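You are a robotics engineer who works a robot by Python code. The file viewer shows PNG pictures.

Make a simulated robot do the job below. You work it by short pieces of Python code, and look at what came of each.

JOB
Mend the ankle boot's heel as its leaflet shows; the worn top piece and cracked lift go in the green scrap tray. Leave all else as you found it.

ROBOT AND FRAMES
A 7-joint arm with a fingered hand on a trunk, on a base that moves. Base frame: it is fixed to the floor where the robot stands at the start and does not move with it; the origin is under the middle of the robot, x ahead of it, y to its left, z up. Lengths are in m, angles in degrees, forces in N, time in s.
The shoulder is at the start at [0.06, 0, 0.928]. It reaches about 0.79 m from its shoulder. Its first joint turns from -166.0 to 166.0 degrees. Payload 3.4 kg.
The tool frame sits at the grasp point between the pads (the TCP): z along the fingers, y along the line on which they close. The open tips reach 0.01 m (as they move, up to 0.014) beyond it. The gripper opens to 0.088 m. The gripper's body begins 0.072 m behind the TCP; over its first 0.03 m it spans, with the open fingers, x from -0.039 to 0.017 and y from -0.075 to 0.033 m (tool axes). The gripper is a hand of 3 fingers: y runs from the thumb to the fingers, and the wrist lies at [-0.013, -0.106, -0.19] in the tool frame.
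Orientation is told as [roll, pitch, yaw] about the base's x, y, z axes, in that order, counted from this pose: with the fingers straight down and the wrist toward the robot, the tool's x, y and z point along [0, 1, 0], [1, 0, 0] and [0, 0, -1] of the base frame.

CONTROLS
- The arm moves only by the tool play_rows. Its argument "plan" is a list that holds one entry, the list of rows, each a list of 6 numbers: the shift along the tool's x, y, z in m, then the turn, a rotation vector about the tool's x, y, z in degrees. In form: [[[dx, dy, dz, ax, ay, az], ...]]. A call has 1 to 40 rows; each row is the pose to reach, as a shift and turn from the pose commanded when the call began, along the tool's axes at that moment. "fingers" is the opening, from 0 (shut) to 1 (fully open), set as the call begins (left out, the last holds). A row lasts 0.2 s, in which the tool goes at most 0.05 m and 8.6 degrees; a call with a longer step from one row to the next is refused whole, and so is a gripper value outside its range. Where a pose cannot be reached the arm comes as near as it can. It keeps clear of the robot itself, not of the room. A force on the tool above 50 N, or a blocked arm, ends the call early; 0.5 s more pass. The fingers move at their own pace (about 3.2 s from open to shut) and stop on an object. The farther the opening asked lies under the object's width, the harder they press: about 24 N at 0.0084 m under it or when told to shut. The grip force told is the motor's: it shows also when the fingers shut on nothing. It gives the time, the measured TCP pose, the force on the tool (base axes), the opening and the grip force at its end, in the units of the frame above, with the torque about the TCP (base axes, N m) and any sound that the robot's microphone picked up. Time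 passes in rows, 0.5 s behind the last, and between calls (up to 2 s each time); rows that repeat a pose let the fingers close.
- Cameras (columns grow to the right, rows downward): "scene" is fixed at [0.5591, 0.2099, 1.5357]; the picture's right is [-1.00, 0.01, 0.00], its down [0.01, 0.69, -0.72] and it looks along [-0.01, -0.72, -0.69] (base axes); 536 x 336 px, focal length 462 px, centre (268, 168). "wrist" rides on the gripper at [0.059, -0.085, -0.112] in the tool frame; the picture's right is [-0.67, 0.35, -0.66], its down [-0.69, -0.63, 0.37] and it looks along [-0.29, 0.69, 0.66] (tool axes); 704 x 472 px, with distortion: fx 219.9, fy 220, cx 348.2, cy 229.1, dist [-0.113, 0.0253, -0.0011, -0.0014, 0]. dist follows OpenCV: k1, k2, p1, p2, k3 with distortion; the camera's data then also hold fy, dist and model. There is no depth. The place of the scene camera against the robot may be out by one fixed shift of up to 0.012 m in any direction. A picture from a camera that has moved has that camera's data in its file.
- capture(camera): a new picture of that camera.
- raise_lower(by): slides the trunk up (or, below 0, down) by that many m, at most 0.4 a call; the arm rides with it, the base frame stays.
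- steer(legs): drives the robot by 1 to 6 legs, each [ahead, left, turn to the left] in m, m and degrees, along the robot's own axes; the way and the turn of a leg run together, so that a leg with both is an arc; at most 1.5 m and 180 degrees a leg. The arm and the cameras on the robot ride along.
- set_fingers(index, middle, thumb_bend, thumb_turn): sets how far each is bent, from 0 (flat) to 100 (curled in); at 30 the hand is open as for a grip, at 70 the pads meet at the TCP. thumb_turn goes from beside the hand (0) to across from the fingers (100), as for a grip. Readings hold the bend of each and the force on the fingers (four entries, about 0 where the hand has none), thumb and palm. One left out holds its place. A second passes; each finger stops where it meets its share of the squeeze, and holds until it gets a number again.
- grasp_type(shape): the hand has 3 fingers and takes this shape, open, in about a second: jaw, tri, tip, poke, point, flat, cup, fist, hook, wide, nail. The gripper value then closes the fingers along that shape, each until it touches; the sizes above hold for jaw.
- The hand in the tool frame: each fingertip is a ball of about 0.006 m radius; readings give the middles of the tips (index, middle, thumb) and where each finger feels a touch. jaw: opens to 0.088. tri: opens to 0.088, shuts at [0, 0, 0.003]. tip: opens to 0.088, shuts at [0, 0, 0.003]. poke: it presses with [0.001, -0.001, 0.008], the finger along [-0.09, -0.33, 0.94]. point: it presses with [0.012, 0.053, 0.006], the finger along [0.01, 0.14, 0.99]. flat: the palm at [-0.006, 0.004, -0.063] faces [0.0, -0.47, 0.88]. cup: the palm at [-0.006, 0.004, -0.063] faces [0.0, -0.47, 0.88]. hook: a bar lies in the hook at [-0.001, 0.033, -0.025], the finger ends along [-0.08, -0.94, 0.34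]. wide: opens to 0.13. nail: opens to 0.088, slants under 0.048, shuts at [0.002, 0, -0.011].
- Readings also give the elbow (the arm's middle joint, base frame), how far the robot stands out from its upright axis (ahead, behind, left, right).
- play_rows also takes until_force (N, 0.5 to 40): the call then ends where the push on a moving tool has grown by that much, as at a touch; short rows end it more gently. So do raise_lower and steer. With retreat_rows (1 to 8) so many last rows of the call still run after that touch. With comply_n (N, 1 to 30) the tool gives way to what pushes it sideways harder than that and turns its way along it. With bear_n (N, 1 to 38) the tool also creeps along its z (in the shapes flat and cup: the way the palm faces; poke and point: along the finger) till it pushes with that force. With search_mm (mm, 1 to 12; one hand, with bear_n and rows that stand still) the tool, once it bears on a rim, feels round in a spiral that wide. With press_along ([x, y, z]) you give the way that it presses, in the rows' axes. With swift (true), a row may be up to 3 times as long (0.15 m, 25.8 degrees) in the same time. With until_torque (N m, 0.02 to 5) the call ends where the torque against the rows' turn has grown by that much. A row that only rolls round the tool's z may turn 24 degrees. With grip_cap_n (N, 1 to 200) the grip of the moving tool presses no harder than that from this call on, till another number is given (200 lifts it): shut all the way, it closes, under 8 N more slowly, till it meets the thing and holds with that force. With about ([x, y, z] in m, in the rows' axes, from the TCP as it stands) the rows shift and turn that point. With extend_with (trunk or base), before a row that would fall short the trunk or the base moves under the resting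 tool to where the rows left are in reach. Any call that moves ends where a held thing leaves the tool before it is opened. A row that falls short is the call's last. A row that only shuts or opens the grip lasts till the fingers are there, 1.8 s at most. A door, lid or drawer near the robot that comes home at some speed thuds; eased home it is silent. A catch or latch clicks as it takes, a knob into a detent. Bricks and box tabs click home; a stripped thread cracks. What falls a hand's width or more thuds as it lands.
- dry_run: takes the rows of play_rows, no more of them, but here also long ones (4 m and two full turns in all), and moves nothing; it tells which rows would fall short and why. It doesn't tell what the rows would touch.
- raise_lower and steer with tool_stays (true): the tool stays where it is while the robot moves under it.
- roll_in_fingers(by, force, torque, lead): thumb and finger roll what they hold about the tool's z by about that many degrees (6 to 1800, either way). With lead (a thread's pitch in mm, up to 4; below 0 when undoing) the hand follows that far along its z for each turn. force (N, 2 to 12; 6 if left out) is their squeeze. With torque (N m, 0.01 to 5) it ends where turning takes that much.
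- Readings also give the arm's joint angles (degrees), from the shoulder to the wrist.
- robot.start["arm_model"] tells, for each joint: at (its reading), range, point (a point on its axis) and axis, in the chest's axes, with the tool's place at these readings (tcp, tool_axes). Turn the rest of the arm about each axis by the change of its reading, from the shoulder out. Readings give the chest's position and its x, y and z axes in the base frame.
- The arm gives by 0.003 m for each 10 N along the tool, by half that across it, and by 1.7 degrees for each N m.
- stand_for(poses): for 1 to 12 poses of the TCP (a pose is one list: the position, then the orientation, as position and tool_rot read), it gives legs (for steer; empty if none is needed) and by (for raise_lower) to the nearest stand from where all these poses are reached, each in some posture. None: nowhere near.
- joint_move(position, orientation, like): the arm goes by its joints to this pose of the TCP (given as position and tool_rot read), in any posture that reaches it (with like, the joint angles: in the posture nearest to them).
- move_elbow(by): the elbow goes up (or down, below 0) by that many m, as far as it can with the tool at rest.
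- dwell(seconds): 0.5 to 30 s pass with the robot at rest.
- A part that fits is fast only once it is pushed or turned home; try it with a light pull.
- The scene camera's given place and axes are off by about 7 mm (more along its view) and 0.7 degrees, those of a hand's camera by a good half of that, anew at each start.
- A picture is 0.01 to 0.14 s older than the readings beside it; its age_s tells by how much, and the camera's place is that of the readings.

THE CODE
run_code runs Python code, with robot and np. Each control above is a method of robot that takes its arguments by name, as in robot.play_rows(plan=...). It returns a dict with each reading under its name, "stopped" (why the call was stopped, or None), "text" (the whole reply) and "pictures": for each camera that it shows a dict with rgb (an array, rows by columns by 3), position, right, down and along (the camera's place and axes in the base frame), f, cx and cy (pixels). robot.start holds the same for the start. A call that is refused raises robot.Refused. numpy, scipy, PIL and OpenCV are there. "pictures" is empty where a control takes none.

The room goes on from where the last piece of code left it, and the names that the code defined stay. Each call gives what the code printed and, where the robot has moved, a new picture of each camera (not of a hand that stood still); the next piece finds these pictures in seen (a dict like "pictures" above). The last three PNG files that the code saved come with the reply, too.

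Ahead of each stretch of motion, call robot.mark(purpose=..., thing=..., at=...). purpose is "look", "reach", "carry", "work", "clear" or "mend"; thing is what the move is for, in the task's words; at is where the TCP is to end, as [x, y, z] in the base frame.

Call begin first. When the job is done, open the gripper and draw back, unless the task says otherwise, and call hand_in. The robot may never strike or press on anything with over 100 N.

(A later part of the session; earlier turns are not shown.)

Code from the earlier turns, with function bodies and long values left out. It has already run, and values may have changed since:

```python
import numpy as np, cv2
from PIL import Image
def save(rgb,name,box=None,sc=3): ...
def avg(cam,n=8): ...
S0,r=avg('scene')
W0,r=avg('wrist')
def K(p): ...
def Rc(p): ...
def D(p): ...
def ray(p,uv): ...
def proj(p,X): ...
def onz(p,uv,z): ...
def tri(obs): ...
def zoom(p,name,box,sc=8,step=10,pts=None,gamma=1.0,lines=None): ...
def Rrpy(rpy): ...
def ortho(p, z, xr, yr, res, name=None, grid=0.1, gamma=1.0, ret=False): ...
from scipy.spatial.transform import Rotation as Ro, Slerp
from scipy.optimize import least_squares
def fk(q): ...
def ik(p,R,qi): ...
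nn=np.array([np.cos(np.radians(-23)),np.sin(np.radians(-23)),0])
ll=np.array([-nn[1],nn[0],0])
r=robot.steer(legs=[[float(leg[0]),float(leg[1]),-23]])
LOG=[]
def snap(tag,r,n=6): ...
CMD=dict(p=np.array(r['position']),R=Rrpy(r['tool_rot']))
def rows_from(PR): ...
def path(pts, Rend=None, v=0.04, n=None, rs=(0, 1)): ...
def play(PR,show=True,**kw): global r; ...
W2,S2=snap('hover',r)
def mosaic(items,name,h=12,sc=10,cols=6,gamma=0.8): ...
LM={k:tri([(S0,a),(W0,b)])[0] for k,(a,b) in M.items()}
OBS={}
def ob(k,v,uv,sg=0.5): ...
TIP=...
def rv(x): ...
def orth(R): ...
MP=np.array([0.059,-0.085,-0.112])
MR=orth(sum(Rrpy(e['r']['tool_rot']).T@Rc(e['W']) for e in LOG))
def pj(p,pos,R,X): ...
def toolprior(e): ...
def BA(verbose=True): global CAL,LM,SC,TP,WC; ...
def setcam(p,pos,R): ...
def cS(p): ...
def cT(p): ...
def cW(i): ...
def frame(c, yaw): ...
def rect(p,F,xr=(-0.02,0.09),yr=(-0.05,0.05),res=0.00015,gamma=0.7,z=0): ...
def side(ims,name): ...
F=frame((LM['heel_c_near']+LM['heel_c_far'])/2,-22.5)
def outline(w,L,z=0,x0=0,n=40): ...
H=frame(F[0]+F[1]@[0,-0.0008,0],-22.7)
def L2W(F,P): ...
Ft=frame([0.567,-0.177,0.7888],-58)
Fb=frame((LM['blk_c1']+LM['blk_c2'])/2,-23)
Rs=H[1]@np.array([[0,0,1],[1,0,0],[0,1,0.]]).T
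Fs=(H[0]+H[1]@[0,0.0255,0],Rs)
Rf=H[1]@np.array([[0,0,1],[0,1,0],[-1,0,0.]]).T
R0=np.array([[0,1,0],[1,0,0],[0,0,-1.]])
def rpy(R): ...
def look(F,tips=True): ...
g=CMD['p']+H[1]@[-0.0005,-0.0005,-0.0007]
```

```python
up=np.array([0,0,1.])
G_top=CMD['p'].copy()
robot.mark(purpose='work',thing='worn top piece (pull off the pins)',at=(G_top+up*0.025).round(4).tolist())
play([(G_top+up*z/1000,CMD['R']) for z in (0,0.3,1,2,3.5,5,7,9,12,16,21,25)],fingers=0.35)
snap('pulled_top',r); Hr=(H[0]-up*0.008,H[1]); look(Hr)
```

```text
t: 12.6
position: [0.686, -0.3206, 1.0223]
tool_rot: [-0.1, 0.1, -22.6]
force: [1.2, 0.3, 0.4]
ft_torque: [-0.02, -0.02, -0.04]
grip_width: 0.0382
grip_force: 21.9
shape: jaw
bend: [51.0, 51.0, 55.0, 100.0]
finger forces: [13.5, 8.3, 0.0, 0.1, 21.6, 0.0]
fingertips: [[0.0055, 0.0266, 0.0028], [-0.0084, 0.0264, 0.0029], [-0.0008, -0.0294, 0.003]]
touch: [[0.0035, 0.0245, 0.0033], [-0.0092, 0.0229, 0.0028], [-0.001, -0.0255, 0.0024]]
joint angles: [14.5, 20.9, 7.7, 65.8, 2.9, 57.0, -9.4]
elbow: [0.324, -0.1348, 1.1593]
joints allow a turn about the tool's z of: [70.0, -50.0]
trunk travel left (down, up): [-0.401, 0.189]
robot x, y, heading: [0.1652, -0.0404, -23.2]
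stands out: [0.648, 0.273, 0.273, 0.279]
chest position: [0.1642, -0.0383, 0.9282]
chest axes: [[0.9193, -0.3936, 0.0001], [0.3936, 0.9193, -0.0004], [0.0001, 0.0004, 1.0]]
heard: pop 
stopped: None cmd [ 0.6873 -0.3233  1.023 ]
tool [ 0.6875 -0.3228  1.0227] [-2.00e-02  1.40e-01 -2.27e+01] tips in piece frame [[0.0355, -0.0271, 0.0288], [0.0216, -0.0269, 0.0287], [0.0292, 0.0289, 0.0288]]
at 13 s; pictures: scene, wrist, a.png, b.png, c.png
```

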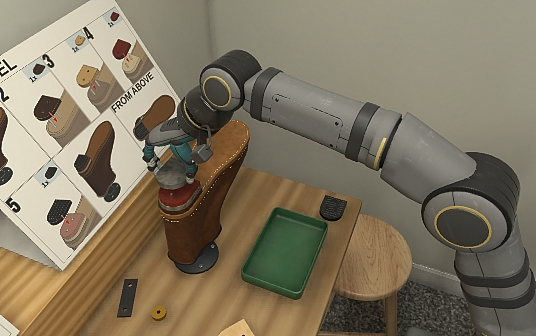

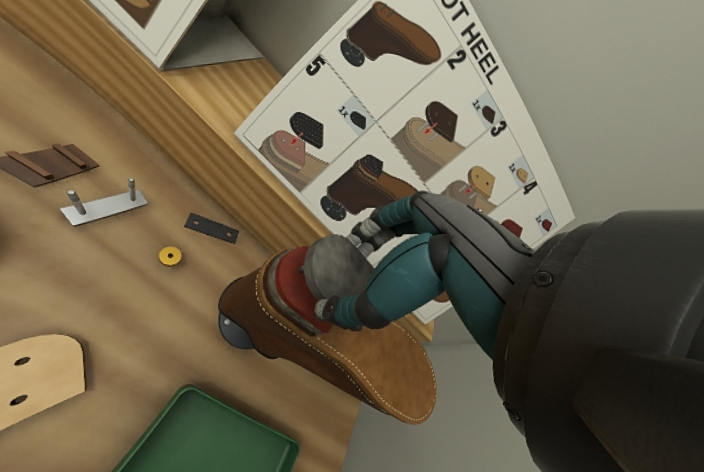

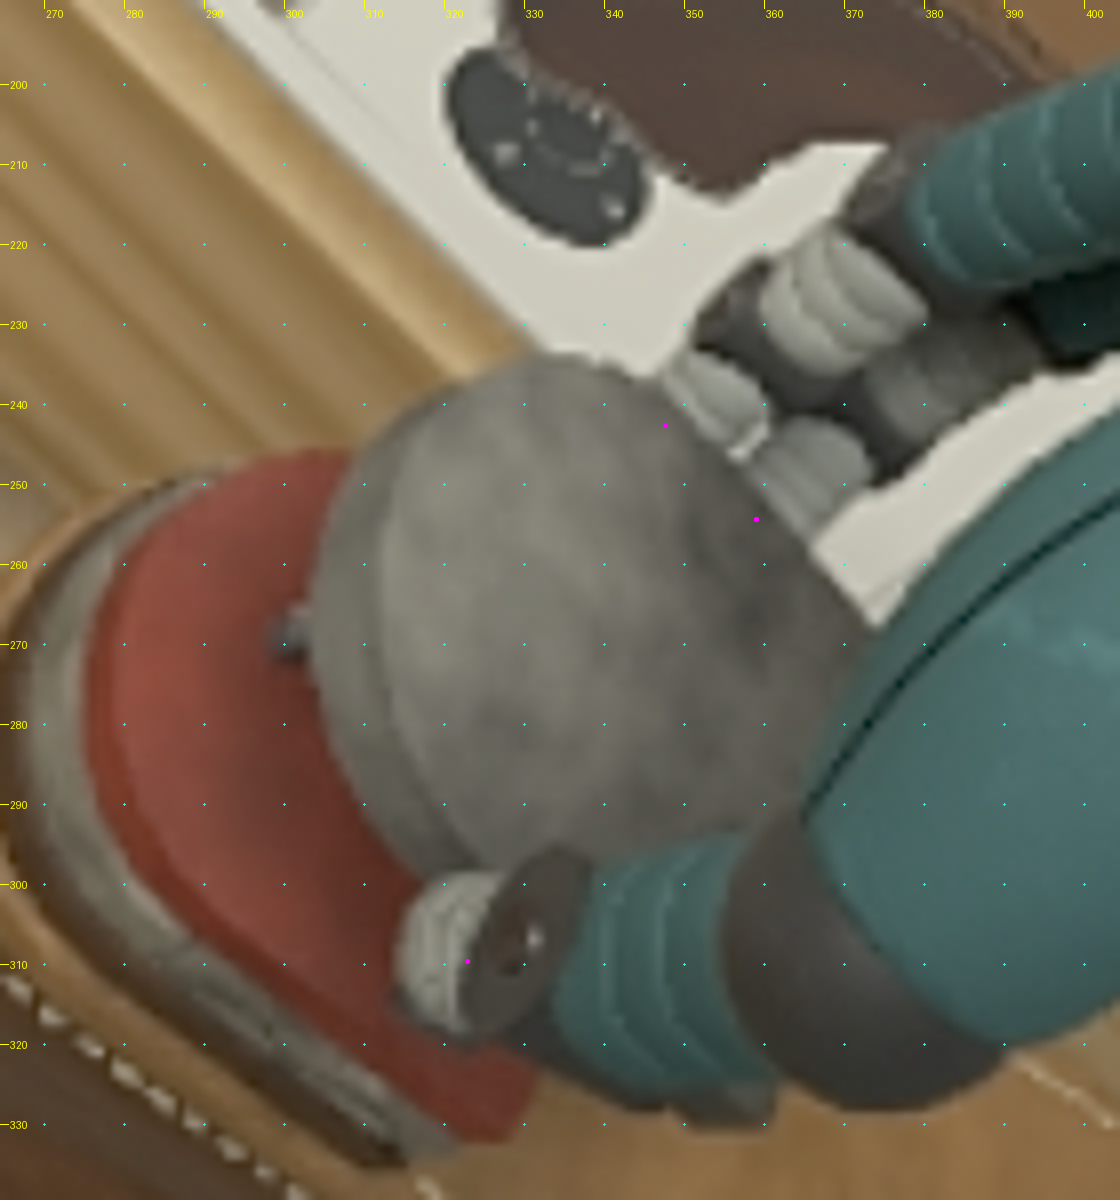

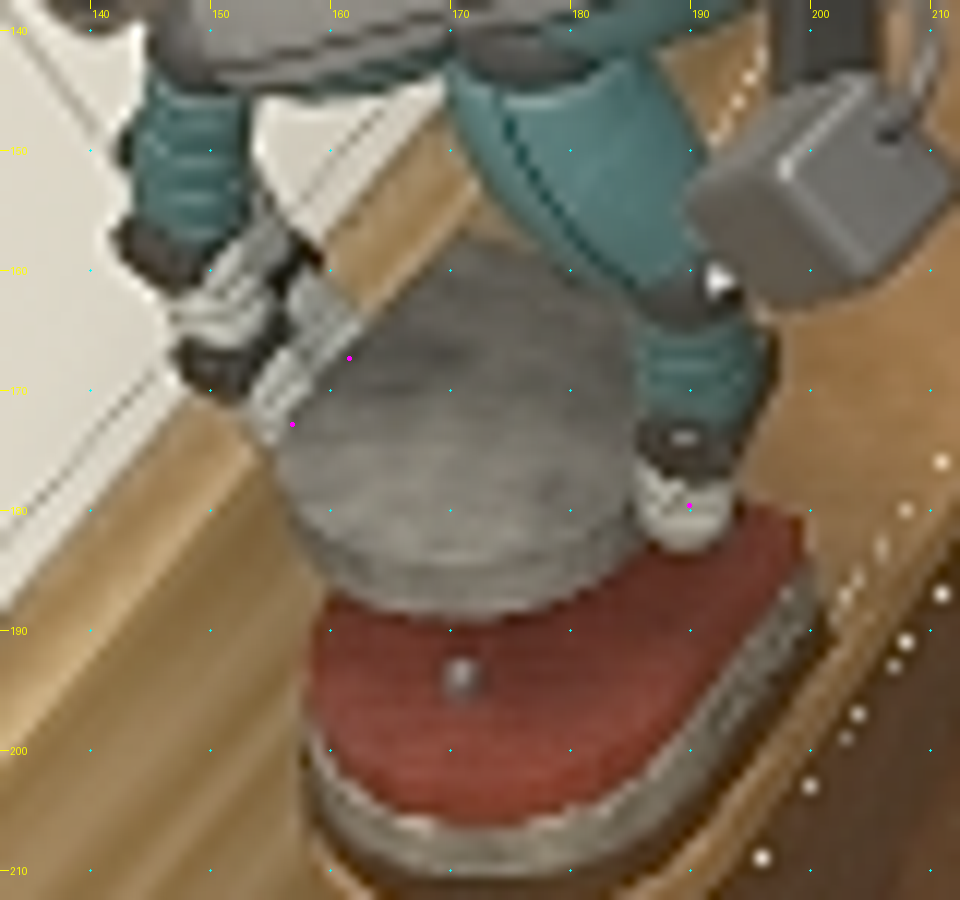

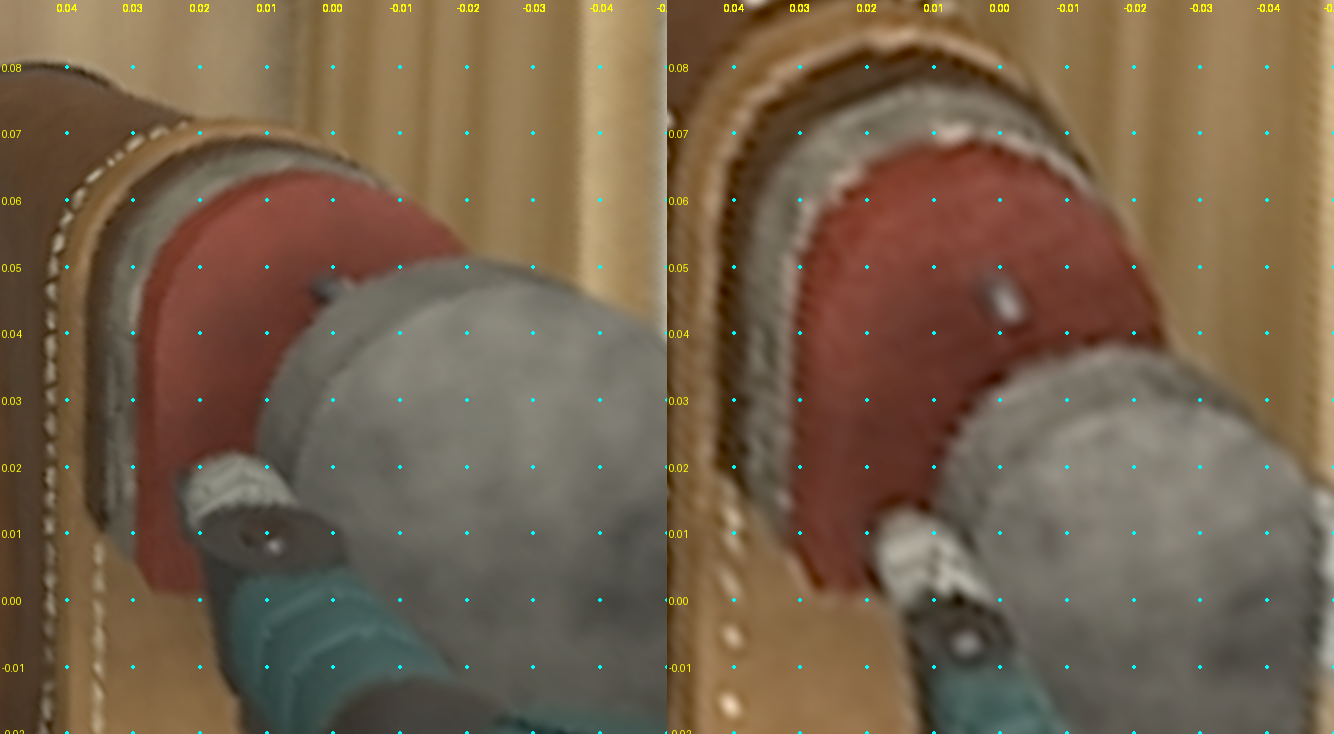

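```python
from scipy.ndimage import map_coordinates, gaussian_filter1d
def dpts(w,L,step=0.002):
    r_=w/2; P=[];N=[]
    for x in np.arange(step/2,L-r_,step): P+=[[x,-r_],[x,r_]]; N+=[[0,-1],[0,1]]
    for a in np.linspace(-np.pi/2,np.pi/2,int(np.pi*r_/step)): P.append([L-r_+r_*np.cos(a),r_*np.sin(a)]); N.append([np.cos(a),np.sin(a)])
    for y in np.arange(-r_+step/2,r_,step): P.append([0,y]); N.append([-1,0])
    return np.c_[P,np.zeros(len(P))],np.c_[N,np.zeros(len(N))]
THUMB=np.array([(311,300),(318,295),(332,292),(352,290),(361,286),(370,266),(385,248),(410,232),(470,232),(470,345),(330,340),(311,322)],np.float32)
def inpoly(uv,polys): return np.array([any(cv2.pointPolygonTest(np.array(pl,np.float32),(float(u),float(v)),False)>=0 for pl in polys) for u,v in uv],bool)
def edges(cam,F,dims,polys,rng,use=('top','bot')):
    w,L,t=dims; P,N=dpts(w,L); c=F[1].T@(cam['position']-F[0]); face=((c-P)*N).sum(1)/np.linalg.norm(c-P,axis=1)
    sets=[]
    if 'top' in use or 'far' in use: sets.append((P[face<-0.02],N[face<-0.02]))
    if 'top' in use or 'near' in use: sets.append((P[face>0.25],N[face>0.25]))
    if 'bot' in use: sets.append((P[face>0.1]-[0,0,t],N[face>0.1]))
    P=np.vstack([a for a,b in sets]); N=np.vstack([b for a,b in sets]); T=np.c_[-N[:,1],N[:,0],N[:,2]]
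    uv=proj(cam,L2W(F,P)); tt=proj(cam,L2W(F,P+T*1e-4))-uv; tt/=np.linalg.norm(tt,axis=1)[:,None]; n=np.c_[-tt[:,1],tt[:,0]]
    h_,w_=cam['rgb'].shape[:2]
    ok=~inpoly(uv,polys)&(uv[:,0]>4)&(uv[:,0]<w_-5)&(uv[:,1]>4)&(uv[:,1]<h_-5); P,uv,n=P[ok],uv[ok],n[ok]
    ss=np.arange(-rng-1.5,rng+1.51,0.1); q=uv[:,None]+n[:,None]*ss[None,:,None]
    prof=np.stack([map_coordinates(cam['rgb'][:,:,k].astype(float),[q[...,1],q[...,0]],order=3) for k in range(3)],-1)
    g=gaussian_filter1d(prof,5,axis=1,order=1)*10; m=g.mean(-1,keepdims=True); g=np.sqrt(m[...,0]**2+4*((g-m)**2).mean(-1))
    g[:,np.abs(ss)>rng]=0; j=g.argmax(1); ok=(g.max(1)>2.5)&(np.abs(ss[j])<rng-0.15)
    return P[ok],(uv+n*ss[j][:,None])[ok],n[ok]
def fitpiece(cams,F,dims,rngs=(4,3,2,1.5,1.5),prior=(0.01,0.01,0.01,20,20,20),name=None,ctr=0.031):
    F0=F; c0=np.array([ctr,0,0]); x=np.zeros(6); sg=np.r_[prior[:3],np.radians(prior[3:])]
    def mk(x):
        R=F0[1]@rv(x[3:]); return (F0[0]+F0[1]@(c0+x[:3])-R@c0,R)
    for rg in rngs:
        E=[edges(c,F,dims,pl,rg*(0.6 if 'dist' not in c else 1) if rg>1.5 else rg,use) for c,pl,use in cams]
        def f(x):
            G=mk(x); return np.concatenate([((proj(c[0],L2W(G,P))-uv)*n).sum(1)/0.4 for c,(P,uv,n) in zip(cams,E) if len(P)]+[x/sg])
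        o=least_squares(f,x,loss='cauchy',x_scale=np.r_[[1e-3]*3,[0.02]*3]); x=o.x; F=mk(x)
    sd=np.sqrt(np.diag(np.linalg.inv(o.jac.T@o.jac+np.diag(1e-6/sg**2))))
    print('fit n',[len(e[0]) for e in E],'med px',round(np.median(np.abs(o.fun))*0.4,2),'d mm',(x[:3]*1e3).round(2),'deg',np.degrees(x[3:]).round(2),'sd',(sd[:3]*1e3).round(2),np.degrees(sd[3:]).round(2))
    if name:
        ims=[]
        for (c,pl,use),(P,uv,n) in zip(cams,E):
            ls=[proj(c,L2W(F,outline(dims[0],dims[1],z))) for z in(0,-dims[2])]; a=np.vstack(ls); lo=a.min(0)-8; hi=a.max(0)+8
            zoom(c,'/tmp/t.bmp',(*lo,*hi),max(2,int(750/(hi-lo).max())),pts=uv,lines=ls,gamma=0.7); ims.append(Image.open('/tmp/t.bmp').copy())
        side(ims,name)
    return F
def desc(F,ref=None):
    o,R=F
    if ref is not None: o,R=ref[1].T@(o-ref[0]),ref[1].T@R
    print('  mid',((o+R@[0.031,0,0])*1e3).round(2),'euler',Ro.from_matrix(R).as_euler('xyz',degrees=True).round(2))
DT=(0.0495,0.0615,0.008)
Hf=fitpiece([(cW(2),[THUMB+[-9,17]],('top',)),(cW(3),[THUMB+[0,3]],('top',)),(cS(S0),[],('top',))],H,DT,name='a.png'); desc(Hf,H)
R_=H[1]@rv(np.radians([0,-9,0])); Fi=(L2W(H,[0.031,0,0.025])[0]-R_@[0.031,0,0],R_)
Fi=fitpiece([(cW(5),[THUMB],('top','bot')),(cS(LOG[5]['S']),[[(174,154),(199,160),(198,186),(183,186),(183,166)]],('top','bot'))],Fi,DT,name='b.png'); desc(Fi,H)
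side([ortho(cS(S0),0.805,(0.3,0.8),(-0.55,-0.05),0.0007,grid=0.05),ortho(cW(1),0.782,(0.3,0.8),(-0.55,-0.05),0.0007,grid=0.05)],'c.png')
```

```text
fit n [57, 45, 92] med px 0.22 d mm [-0.05 -0.25 -0.31] deg [-1.36  0.63 -0.8 ] sd [0.15 0.17 0.29] [0.34 0.32 0.3 ]
  mid [30.95 -0.25 -0.31] euler [-1.37  0.62 -0.81]
fit n [62, 75] med px 0.22 d mm [-2.58 -0.08  1.61] deg [-0.26  5.11 -0.82] sd [0.26 0.33 0.44] [0.51 0.58 0.71]
  mid [28.2  -0.08 26.19] euler [-0.16 -3.89 -0.83]
at 13 s; pictures: b.png, c.png
```

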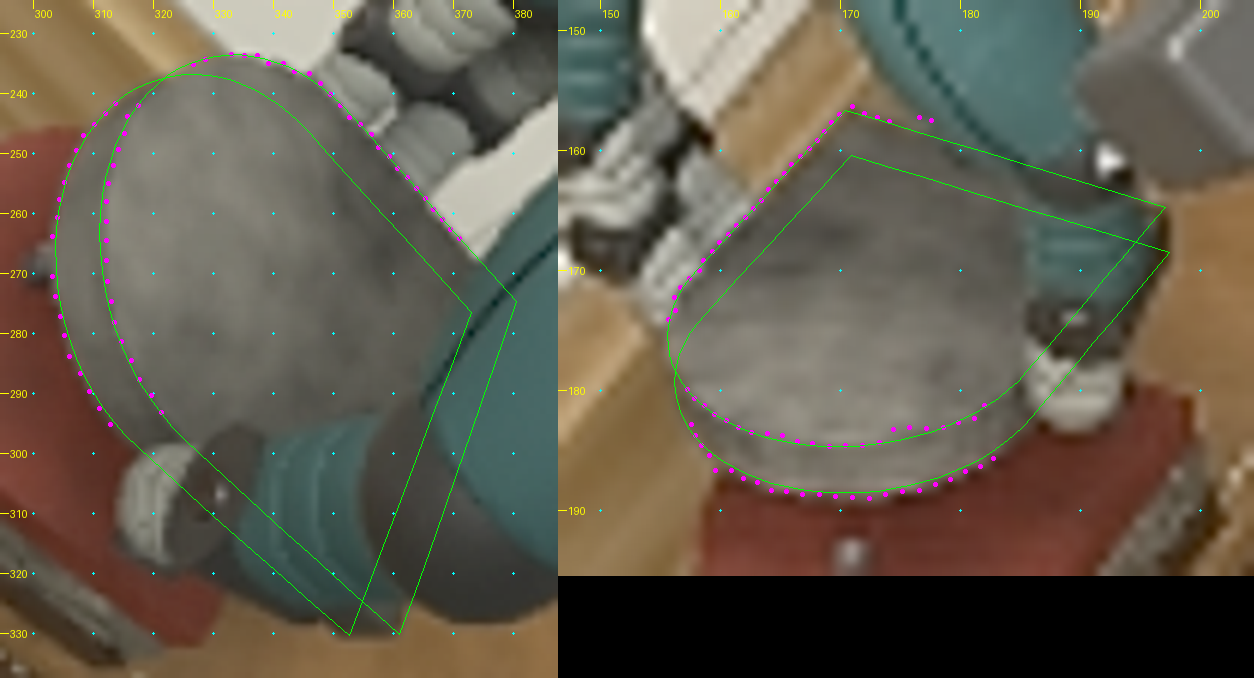

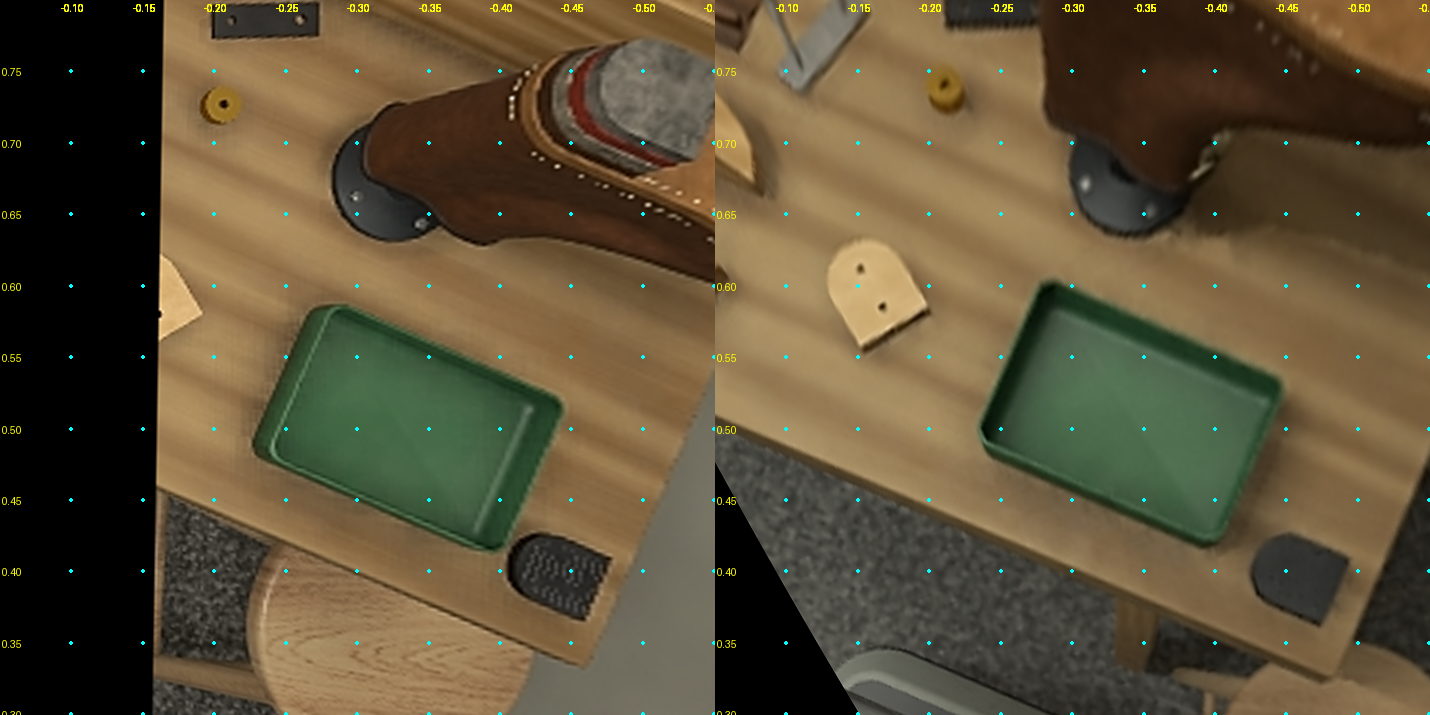

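```python
def NL(n,l,z): return nn*n+ll*l+up*z
TC=np.array([0.50,-0.34,0]); tn,tl=TC@nn,TC@ll; print(tn,tl,CMD['p']@nn,CMD['p']@ll)
dst=NL(tn-0.002,tl-0.04,0.808)
PR=path([NL(0.62,-0.07,1.045),NL(tn-0.002,tl-0.04,0.93),dst],Rrpy([0,0,-23]),v=0.042)
print([(round(p@nn,3),round(p[2],3)) for p,_ in PR])
d=robot.dry_run(plan=[rows_from(PR)]); print(d['text'])
if 'every row' in d['text']:
    robot.mark(purpose='carry',thing='worn top piece to the green scrap tray',at=(dst-up*0.015).round(4).tolist())
    play(PR,show=False); print(r['stopped'],r['position'],r['force'])
    snap('over_tray',r)
    if not r['stopped']:
        play([(dst-up*z/1000,CMD['R']) for z in (4,8,11,13,15,17,19,21)],until_force=3)
        snap('tray1',r)
```

```text
0.5931010104125732 -0.11760608592919286 0.7589521284885102 -0.02902342849123482
[(np.float64(0.754), np.float64(1.024)), (np.float64(0.739), np.float64(1.026)), (np.float64(0.716), np.float64(1.028)), (np.float64(0.688), np.float64(1.029)), (np.float64(0.656), np.float64(1.026)), (np.float64(0.625), np.float64(1.014)), (np.float64(0.606), np.float64(0.989)), (np.float64(0.599), np.float64(0.955)), (np.float64(0.595), np.float64(0.918)), (np.float64(0.593), np.float64(0.883)), (np.float64(0.592), np.float64(0.853)), (np.float64(0.591), np.float64(0.829)), (np.float64(0.591), np.float64(0.814)), (np.float64(0.591), np.float64(0.808))]
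every row is in reach
fingertips at the last pose, as now bent (base frame): [[0.51, -0.38, 0.804], [0.504, -0.393, 0.804], [0.456, -0.364, 0.804]]
None [0.4825, -0.3741, 0.8075] [-0.1, 0.6, 0.2]
t: 17.8
position: [0.4823, -0.3746, 0.7937]
tool_rot: [-0.1, 0.0, -22.7]
force: [-0.4, -0.1, 1.1]
ft_torque: [-0.03, -0.01, 0.03]
grip_width: 0.0386
grip_force: 21.8
shape: jaw
bend: [51.0, 51.0, 55.0, 100.0]
finger forces: [14.1, 8.7, 0.1, 0.1, 21.3, 0.0]
fingertips: [[0.0038, 0.0268, 0.0021], [-0.0084, 0.0264, 0.0029], [0.0004, -0.0283, 0.0021]]
touch: [[0.0039, 0.0243, 0.0025], [-0.0093, 0.0241, 0.0036], [-0.0004, -0.0259, 0.0029]]
joint angles: [31.4, 10.4, -6.1, 124.4, 59.2, 26.5, -87.6]
elbow: [0.2607, -0.1281, 1.1788]
joints allow a turn about the tool's z of: [20.0, -180.0]
trunk travel left (down, up): [-0.401, 0.189]
robot x, y, heading: [0.1652, -0.0404, -23.2]
stands out: [0.48, 0.273, 0.273, 0.279]
chest position: [0.1638, -0.0384, 0.9281]
chest axes: [[0.9193, -0.3936, 0.0005], [0.3936, 0.9193, -0.0002], [-0.0003, 0.0004, 1.0]]
stopped in row 7: the force on the tool changed by as much as was asked; the commanded pose now lies on the row's line, as far along as the tool got 
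stopped: stopped in row 7: the force on the tool changed by as much as was asked; the commanded pose now lies on the row's line, as far along as the tool got cmd [ 0.4823 -0.3746  0.7937]
at 18 s; pictures: scene, wrist
```

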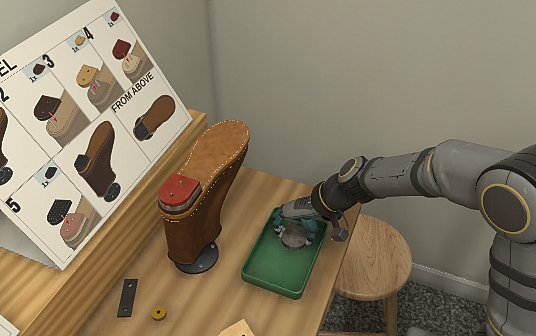

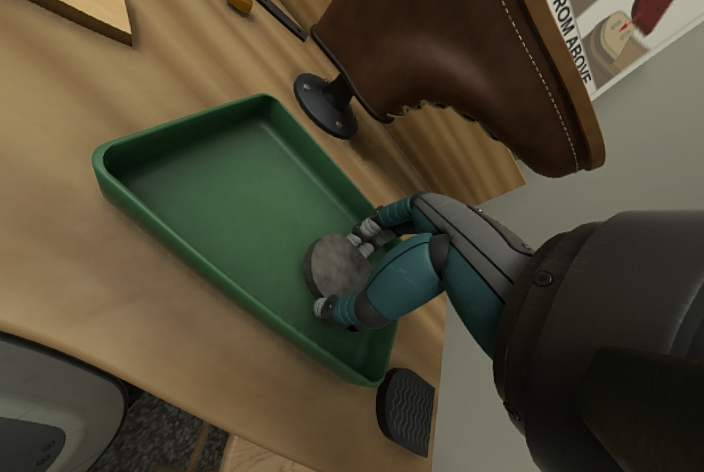

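```python
robot.mark(purpose='clear',thing='worn top piece',at=CMD['p'].round(4).tolist())
play([(CMD['p'],CMD['R'])]*2,fingers=0.74,show=False); print(r['stopped'],r['grip_width'],r['finger forces'],r['t'])
G_red=np.array([0.6851,-0.3223,0.9902]); Rh=Rrpy([0,0,-22.8])
p0=CMD['p'].copy()
PR=path([p0+up*0.12,NL(0.62,-0.08,1.05),G_red+up*0.055,G_red+up*0.02,G_red],Rh,v=0.042)
print([(round(float(p@nn),3),round(float(p[2]),3)) for p,_ in PR])
if r['grip_width']>0.058:
    robot.mark(purpose='reach',thing='red lift',at=G_red.tolist())
    play(PR); snap('at_red',r); look(Hr)
```

```text
None 0.0651 [0.1, 0.4, 0.0, 0.1, 0.0, 0.1] 20.2
[(0.59, 0.799), (0.59, 0.813), (0.591, 0.835), (0.592, 0.863), (0.594, 0.896), (0.597, 0.933), (0.603, 0.97), (0.613, 1.005), (0.634, 1.033), (0.666, 1.046), (0.701, 1.047), (0.732, 1.043), (0.756, 1.031), (0.757, 1.009), (0.757, 0.995), (0.757, 0.99)]
t: 24.0
position: [0.6868, -0.3241, 0.9899]
tool_rot: [0.1, 0.0, -23.2]
force: [-0.7, -0.1, 0.2]
ft_torque: [0.01, 0.03, -0.01]
grip_width: 0.0653
grip_force: 0.0
shape: jaw
bend: [40.0, 40.0, 41.0, 99.0]
finger forces: [0.1, 0.1, 0.1, 0.1, 0.0, 0.0]
fingertips: [[0.0053, 0.0392, 0.0028], [-0.0091, 0.0394, 0.0035], [0.0004, -0.0391, 0.0025]]
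joint angles: [13.1, 19.8, 5.2, 73.0, 4.7, 50.7, -10.5]
elbow: [0.3182, -0.1316, 1.1632]
joints allow a turn about the tool's z of: [80.0, -60.0]
trunk travel left (down, up): [-0.401, 0.189]
robot x, y, heading: [0.1652, -0.0404, -23.2]
stands out: [0.654, 0.273, 0.273, 0.279]
chest position: [0.1641, -0.0383, 0.9282]
chest axes: [[0.9193, -0.3936, 0.0002], [0.3936, 0.9193, -0.0004], [0.0, 0.0004, 1.0]] 
stopped: None cmd [ 0.6851 -0.3223  0.9902]
tool [ 0.6859 -0.3232  0.9932] [ 1.90e-01  2.00e-02 -2.32e+01] tips in piece frame [[0.034, -0.0384, -0.0006], [0.0196, -0.0385, -0.0014], [0.0298, 0.0399, -0.0003]]
at 24 s; pictures: scene, wrist, a.png, b.png, c.png
```

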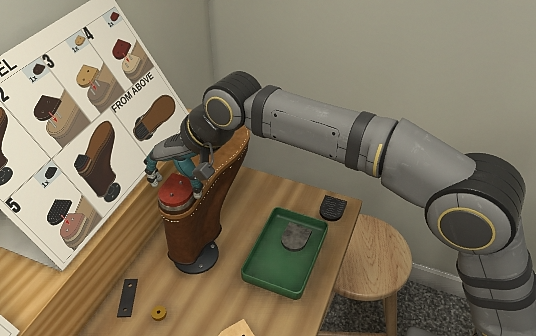

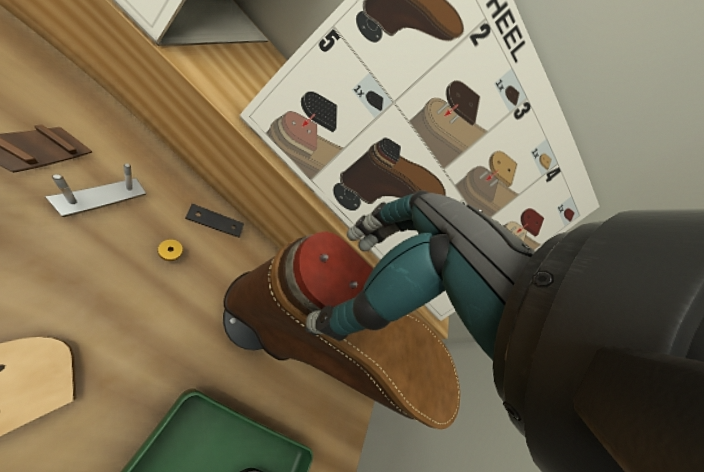

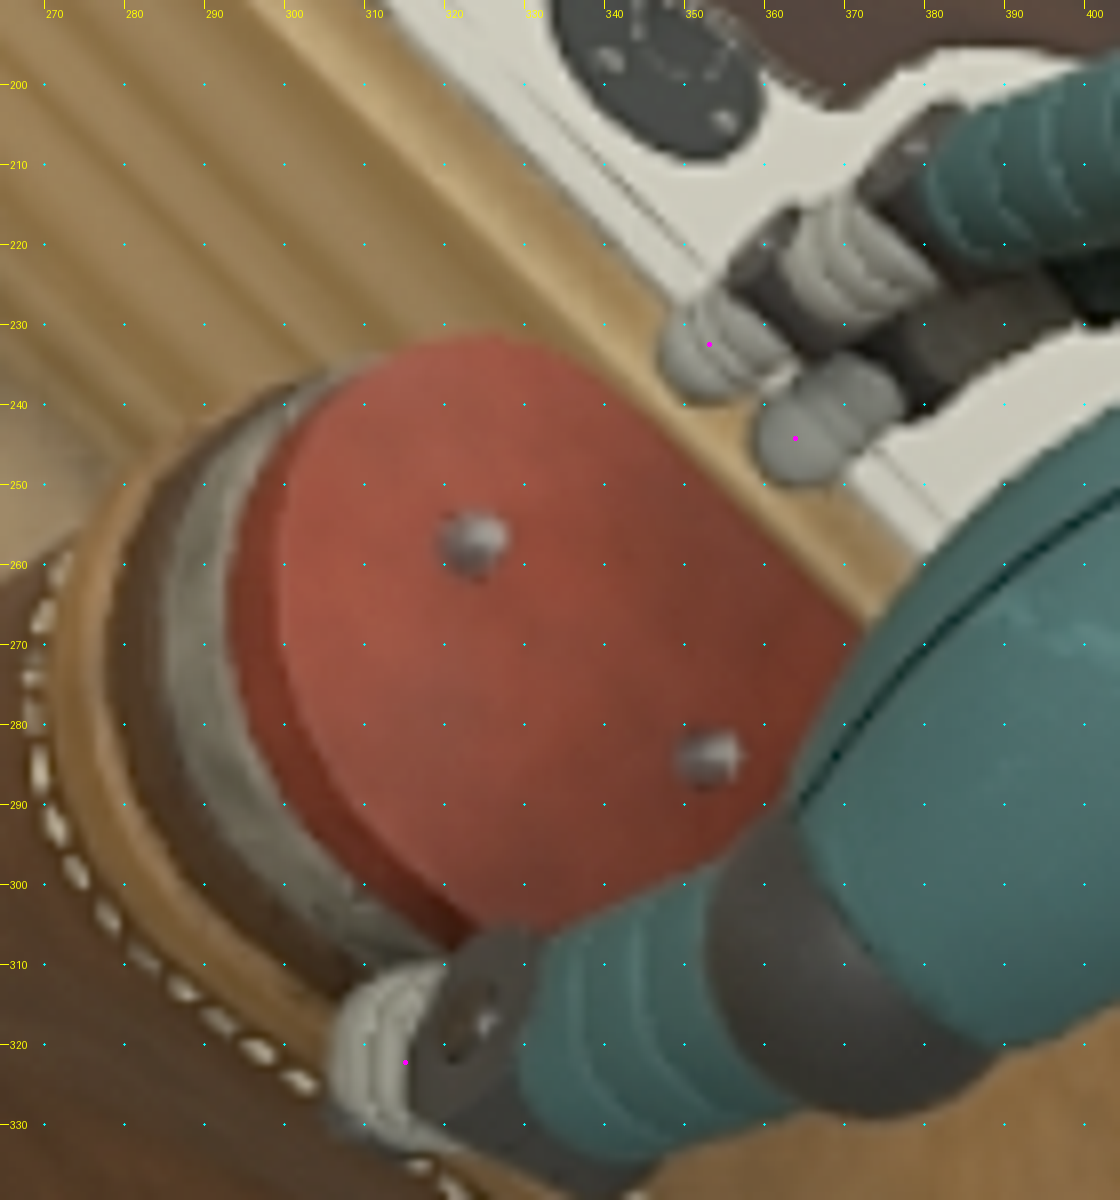

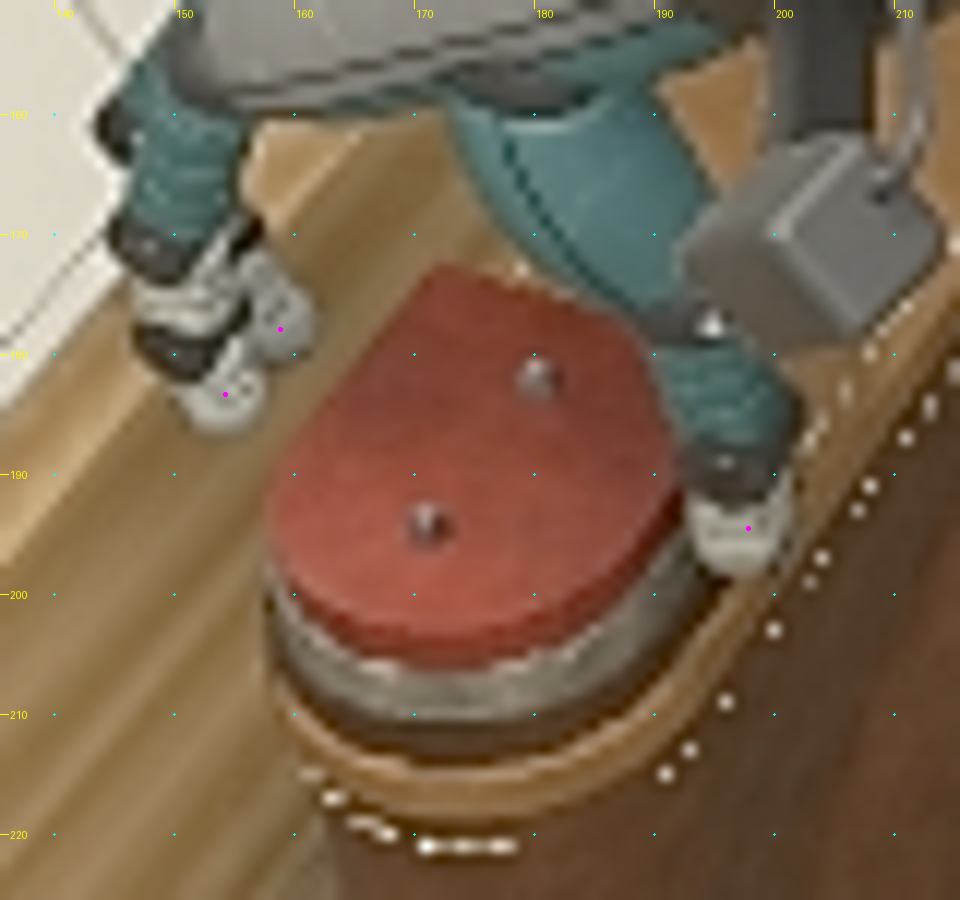

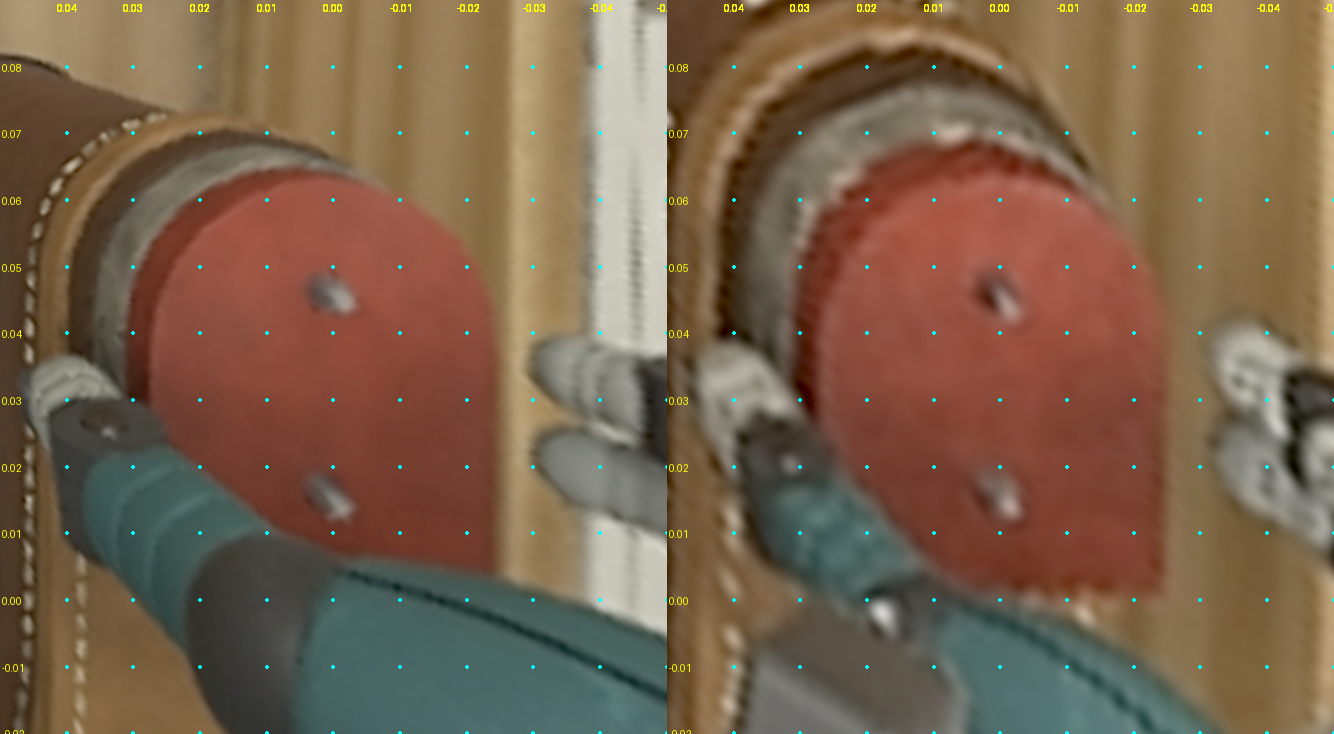

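```python
from scipy.sparse import lil_matrix
print(tri([(cW(1),(419,116)),(cW(2),(568,223))]),tri([(cS(S0),(51.5,159)),(cW(2),(364,134))]))
p3=tri([(cS(S0),(51.5,159)),(cW(2),(364,134))])[0]
nl=np.cross(LM['leafR']-LM['leafL'],p3-LM['leafL']); nl/=np.linalg.norm(nl); print(nl)
HAND=np.array([(292,345),(298,305),(345,285),(358,262),(340,235),(355,208),(410,184),(470,195),(545,230),(610,203),(704,203),(704,472),(515,472),(490,365),(440,300),(380,335),(340,350),(305,360)],np.float32)
PL={'leaf':(LM['leafL'],nl,[(232,141),(352,5),(440,5),(555,212),(470,186),(405,180),(335,232)]),
    'table':(np.array([0,0,0.7835]),up,[(5,205),(35,205),(50,240),(140,215),(175,212),(235,235),(228,262),(185,262),(140,250),(120,300),(5,320)]),
    'sole':(np.array([0,0,0.967]),up,[(318,358),(345,348),(392,336),(420,370),(420,415),(400,432),(365,415),(340,385)])}
def gray(p): return cv2.cvtColor(p['rgb'],cv2.COLOR_RGB2GRAY).astype(np.float32)
def onplane(cam,uv,o,n):
    d=ray(cam,uv); return cam['position']+d*(((o-cam['position'])@n)/(d@n))[:,None]
FE=[]
def addfeat(ref,uvs,o,n,tag):
    for uv in uvs: FE.append(dict(ref=ref,uv=np.array(uv,float),n=n,X=onplane(cW(ref),uv,o,n)[0],tag=tag,obs={ref:np.array(uv,float)}))
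for k,(o,n,poly) in PL.items():
    m=np.zeros((472,704),np.uint8); cv2.fillPoly(m,[np.array(poly,np.int32)],255)
    c=cv2.goodFeaturesToTrack(gray(W2),{'leaf':55,'table':10,'sole':22}[k],0.02,9,mask=m,blockSize=5).reshape(-1,2); addfeat(2,c,o,n,k)
addfeat(2,[(158,264)],LM['nut'],up,'nut'); addfeat(2,[(215,330)],LM['screw1'],up,'screw')
addfeat(2,[(236,298),(240,317),(252,331),(268,343),(285,353),(303,363)],np.array([0,0,0.962]),up,'welt')
def match(f,cam,h=6,sr=4,polys=()):
    u=pj(cam,cam['position'],Rc(cam),f['X'])[0]; H_,W_=cam['rgb'].shape[:2]
    if (f['X']-cam['position'])@cam['along']<0.3*np.linalg.norm(f['X']-cam['position']): return None
    if not(h+sr+1<u[0]<W_-h-sr-2 and h+sr+1<u[1]<H_-h-sr-2): return None
    if any(cv2.pointPolygonTest(pl,(float(u[0]),float(u[1])),True)>-h for pl in polys): return None
    if 'g' not in cam: cam['g']=gray(cam)
    rc=REFC[f['ref']]; ui=np.round(u).astype(int); gx,gy=np.meshgrid(np.arange(-h,h+1),np.arange(-h,h+1)); T=0
    for ox,oy in((-.25,-.25),(.25,-.25),(-.25,.25),(.25,.25)):
        X=onplane(cam,np.c_[gx.ravel()+ui[0]+ox,gy.ravel()+ui[1]+oy],f['X'],f['n']); q=pj(rc,rc['position'],Rc(rc),X)+f['uv']-pj(rc,rc['position'],Rc(rc),f['X'])[0]
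        T=T+cv2.remap(rc['g'],q[:,0].reshape(gx.shape).astype(np.float32),q[:,1].reshape(gx.shape).astype(np.float32),cv2.INTER_CUBIC)/4
    I=cam['g'][ui[1]-h-sr:ui[1]+h+sr+1,ui[0]-h-sr:ui[0]+h+sr+1]; C=cv2.matchTemplate(I,T,cv2.TM_CCOEFF_NORMED); j,i=np.unravel_index(C.argmax(),C.shape)
    if C.max()<0.7 or min(i,j)==0 or max(i,j)==2*sr: return None
    try: cc,Wm=cv2.findTransformECC(T,I,np.array([[1,0,i],[0,1,j]],np.float32),cv2.MOTION_TRANSLATION,(3,30,1e-4),None,1)
    except cv2.error: return None
    if cc<0.85 or np.abs(Wm[:,2]-[i,j]).max()>1: return None
    return u+Wm[:,2]-sr
def refresh():
    global REFC
    REFC={i:cW(i) for i in set(f['ref'] for f in FE)}
    for c in REFC.values(): c['g']=gray(c)
def track(v,sr=4):
    cam=cS(S0) if v=='S' else cW(v); n=0
    for f in FE:
        if f['ref']==v: continue
        u=match(f,cam,h=6 if v not in(0,1) else 4,sr=sr,polys=() if v=='S' else (HAND,))
        if u is not None: f['obs'][v]=u; n+=1
        else: f['obs'].pop(v,None)
    return n
def toolprior2(e):
    p,R=toolprior(e); return (p+e['r']['position'])/2,orth(R+Rrpy(e['r']['tool_rot']))
def pjv(p,pos,R,X):
    c=np.einsum('ni,nij->nj',X-pos,R); return pj(p,np.zeros(3),np.eye(3),c)
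def BA2():
    global CAL,TP
    names=[k for k in OBS if len(OBS[k])>1]; nv=len(LOG); fe=[f for f in FE if len(f['obs'])>2]
    O=[(j,-1 if v=='S' else v,*uv,sg) for j,k in enumerate(names) for v,uv,sg in OBS[k]]+[(len(names)+j,-1 if v=='S' else v,*uv,0.3 if v in('S',0,1) else 0.2) for j,f in enumerate(fe) for v,uv in f['obs'].items()]
    O=np.array(O); oj=O[:,0].astype(int); ov=O[:,1].astype(int); sm=ov<0
    X0=np.array([LM[k] for k in names]+[f['X'] for f in fe]); pri=[toolprior2(e) for e in LOG]; pp=np.array([a for a,b in pri]); pR=np.array([b for a,b in pri]); sR0=orth(Rc(S0))
    sgp=np.r_[[0.008]*3,[np.radians(.6)]*3,[0.003]*3,[np.radians(.35)]*3,np.tile(np.r_[[0.0008]*3,[np.radians(.1)]*3],nv)]; sgp[12:18]*=2
    grp=[(names.index(a),names.index(b)) for a,b in [('bar1','bar2'),('bar2','bar3'),('bar3','bar4'),('screw1','screw2'),('leafL','leafR'),('blk_c1','blk_c2'),('tan_c','tan_h'),('heel_c_near','heel_c_far')]]; ga,gb=np.array(grp).T
    tt=np.array([LOG[i]['r']['fingertips'][j] for i,c,j,uv,sg in TIP]); ti=np.array([t[0] for t in TIP]); ts=np.array([t[1]=='S' for t in TIP]); tuv=np.array([t[3] for t in TIP]); tsg=np.array([t[4] for t in TIP])*1.3
    nc=12+6*nv
    def un(x):
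        v=x[12:nc].reshape(-1,6); return S0['position']+x[0:3],rv(x[3:6])@sR0,MP+x[6:9],rv(x[9:12])@MR,pp+v[:,:3],Ro.from_rotvec(v[:,3:]).as_matrix()@pR,X0+x[nc:].reshape(-1,3)
    def f(x):
        sp,sR,mp,mR,tp,tR,X=un(x); e=np.zeros((len(O),2)); e[sm]=pj(S0,sp,sR,X[oj[sm]]); w=ov[~sm]; e[~sm]=pjv(W0,(tp+tR@mp)[w],(tR@mR)[w],X[oj[~sm]])
        t=np.where(ts[:,None],pj(S0,sp,sR,tp[ti]+np.einsum('nij,nj->ni',tR[ti],tt)),pj(W0,mp,mR,tt))
        return np.r_[((e-O[:,2:4])/O[:,4:]).ravel(),((t-tuv)/tsg[:,None]).ravel(),(X[ga,2]-X[gb,2])/0.0003,x[:nc]/sgp,x[nc:]/0.02]
    x=np.zeros(nc+X0.size); no=2*len(O)+2*len(TIP)
    for it in range(8):
        r0=f(x); J=np.array([(f(x+np.eye(1,len(x),i)[0]*1e-6)-r0)/1e-6 for i in range(len(x))]).T
        w=np.ones(len(r0)); w[:no]=1/(1+(r0[:no]/(8 if it<2 else 2))**2); A=J.T@(J*w[:,None]); x-=np.linalg.solve(A,J.T@(w*r0))
    sd=np.sqrt(np.diag(np.linalg.inv(A))); sp,sR,mp,mR,tp,tR,X=un(x); r0=f(x); e=np.abs(r0[:2*len(O)].reshape(-1,2)*O[:,4:])
    CAL=dict(sp=sp,sR=sR,mp=mp,mR=mR); TP=list(zip(tp,tR)); LM.update(zip(names,X))
    for ff,Xf in zip(fe,X[len(names):]): ff['X']=Xf
    print('scene',(x[:3]*1e3).round(1),np.degrees(x[3:6]).round(2),'mount',(x[6:9]*1e3).round(1),(sd[6:9]*1e3).round(1),np.degrees(x[9:12]).round(2),'scene res',np.median(e[sm]).round(2))
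    for i in range(nv): print(' view',i,LOG[i]['tag'],tp[i].round(4),rpy(tR[i]).round(2),(x[12+6*i:15+6*i]*1e3).round(1),(ov==i).sum(),np.median(e[ov==i]).round(2) if (ov==i).any() else '')
    refresh()
np.set_printoptions(suppress=True,linewidth=160)
refresh(); print([(v,track(v)) for v in ['S',0,1,3,4,5,8]])
import time; t0=time.time(); BA2(); print(time.time()-t0)
print([(v,track(v,3)) for v in ['S',0,1,3,4,5,8]]); BA2()
for k in LM: print(k,LM[k].round(4))
print([(f['tag'],round(float(f['X'][2]),4),len(f['obs'])) for f in FE if f['tag']!='leaf'])
```

```text
(array([ 0.83846257, -0.66886674,  1.17417676]), [array([ 0.7, -1. ]), array([-1.7,  1.4])]) (array([ 0.884698  , -0.35184044,  1.03067469]), [array([-0.1, -0.4]), array([-0.5,  0.1])])
[-0.7735457   0.33153863  0.54010109]
[('S', 32), (0, 54), (1, 58), (3, 68), (4, 68), (5, 69), (8, 66)]
scene [-6.  -7.9 -2.1] [ 0.04  0.56 -0.5 ] mount [ 3.3 -1.  -3.6] [0.5 0.6 0.7] [ 0.08 -0.02  0.24] scene res 0.08
 view 0 start [ 0.2896 -0.2921  1.1965] [-0.02 -0.08 -0.  ] [ 0.1 -0.1  0.3] 69 0.07
 view 1 drive [ 0.3153 -0.4209  1.1963] [  0.03  -0.06 -23.16] [-0.3 -0.3  0.3] 71 0.07
 view 2 hover [ 0.7    -0.3311  1.0355] [ -0.09   0.22 -22.76] [-0.3  0.6 -0.1] 81 0.03
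 view 3 at_top [ 0.6867 -0.3206  0.9985] [ -0.05   0.08 -22.67] [0.3 0.1 0.2] 67 0.02
 view 4 grip_top [ 0.6869 -0.321   0.998 ] [ -0.05   0.1  -22.67] [ 0.2 -0.3 -0.1] 68 0.02
 view 5 pulled_top [ 0.6873 -0.3223  1.0223] [ -0.05   0.12 -22.67] [ 0.5 -0.6 -0.2] 69 0.03
 view 6 over_tray [ 0.4824 -0.3747  0.8068] [  0.02   0.1  -22.72] [0. 0. 0.] 0 
 view 7 tray1 [ 0.4819 -0.3742  0.7943] [ -0.06  -0.01 -22.73] [0. 0. 0.] 0 
 view 8 at_red [ 0.6868 -0.3235  0.9913] [  0.11   0.   -23.15] [ 0.4  0.1 -0.2] 66 0.04
0.6495633125305176
[('S', 45), (0, 57), (1, 60), (3, 67), (4, 67), (5, 68), (8, 64)]
scene [-6.  -8.  -3.1] [-0.02  0.58 -0.5 ] mount [ 3.4 -1.6 -3.7] [0.5 0.6 0.6] [ 0.02 -0.05  0.18] scene res 0.06
 view 0 start [ 0.2897 -0.2922  1.1962] [-0.01 -0.05  0.02] [ 0.3 -0.2 -0. ] 72 0.06
 view 1 drive [ 0.3155 -0.4209  1.196 ] [  0.    -0.05 -23.16] [-0.1 -0.2  0.1] 73 0.06
 view 2 hover [ 0.6998 -0.3309  1.0355] [ -0.09   0.21 -22.76] [-0.5  0.7 -0.1] 81 0.03
 view 3 at_top [ 0.6865 -0.3204  0.9986] [ -0.05   0.09 -22.68] [0.1 0.2 0.3] 67 0.03
 view 4 grip_top [ 0.6867 -0.321   0.9981] [ -0.05   0.11 -22.68] [ 0.  -0.3 -0. ] 67 0.03
 view 5 pulled_top [ 0.687  -0.3222  1.0224] [ -0.04   0.13 -22.67] [ 0.3 -0.5 -0.1] 68 0.03
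 view 6 over_tray [ 0.4824 -0.3747  0.8068] [  0.02   0.1  -22.72] [0. 0. 0.] 0 
 view 7 tray1 [ 0.4819 -0.3742  0.7943] [ -0.06  -0.01 -22.73] [0. 0. 0.] 0 
 view 8 at_red [ 0.6866 -0.3235  0.9913] [  0.13  -0.02 -23.14] [ 0.3  0.1 -0.2] 64 0.03
screw1 [ 0.664  -0.3079  0.7914]
screw2 [ 0.6447 -0.3535  0.7914]
nut [ 0.7293 -0.212   0.7942]
tan_c [ 0.5811 -0.1996  0.7892]
tan_h [ 0.5804 -0.1683  0.7893]
tabcorner [ 0.3255 -0.4836  0.7805]
blk_c1 [ 0.4061 -0.4904  0.7905]
blk_c2 [ 0.3608 -0.471   0.7904]
heel_c_near [ 0.6512 -0.3396  0.9985]
heel_c_far [ 0.6973 -0.3585  0.9985]
bar1 [ 0.7803 -0.2855  0.7844]
bar2 [ 0.8045 -0.2855  0.7844]
bar3 [ 0.8032 -0.21    0.7843]
bar4 [ 0.7785 -0.2101  0.7843]
leafR [ 0.6956 -0.6027  0.9158]
leafL [ 0.8607 -0.2166  0.9158]
[('table', 0.7814, 8), ('table', 0.7843, 5), ('table', 0.7827, 7), ('table', 0.7824, 8), ('table', 0.788, 4), ('table', 0.7825, 6), ('table', 0.7814, 8), ('table', 0.7851, 7), ('sole', 0.9663, 5), ('sole', 0.966, 5), ('sole', 0.9662, 7), ('sole', 0.9654, 4), ('sole', 0.9658, 4), ('sole', 0.967, 1), ('sole', 0.9658, 4), ('sole', 0.9656, 5), ('sole', 0.966, 5), ('sole', 0.9653, 5), ('sole', 0.967, 1), ('nut', 0.7929, 5), ('screw', 0.8004, 5), ('welt', 0.962, 1), ('welt', 0.962, 1), ('welt', 0.962, 1), ('welt', 0.962, 1), ('welt', 0.962, 1), ('welt', 0.962, 1)]
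at 24 s; pictures: none, as the robot has not moved
```

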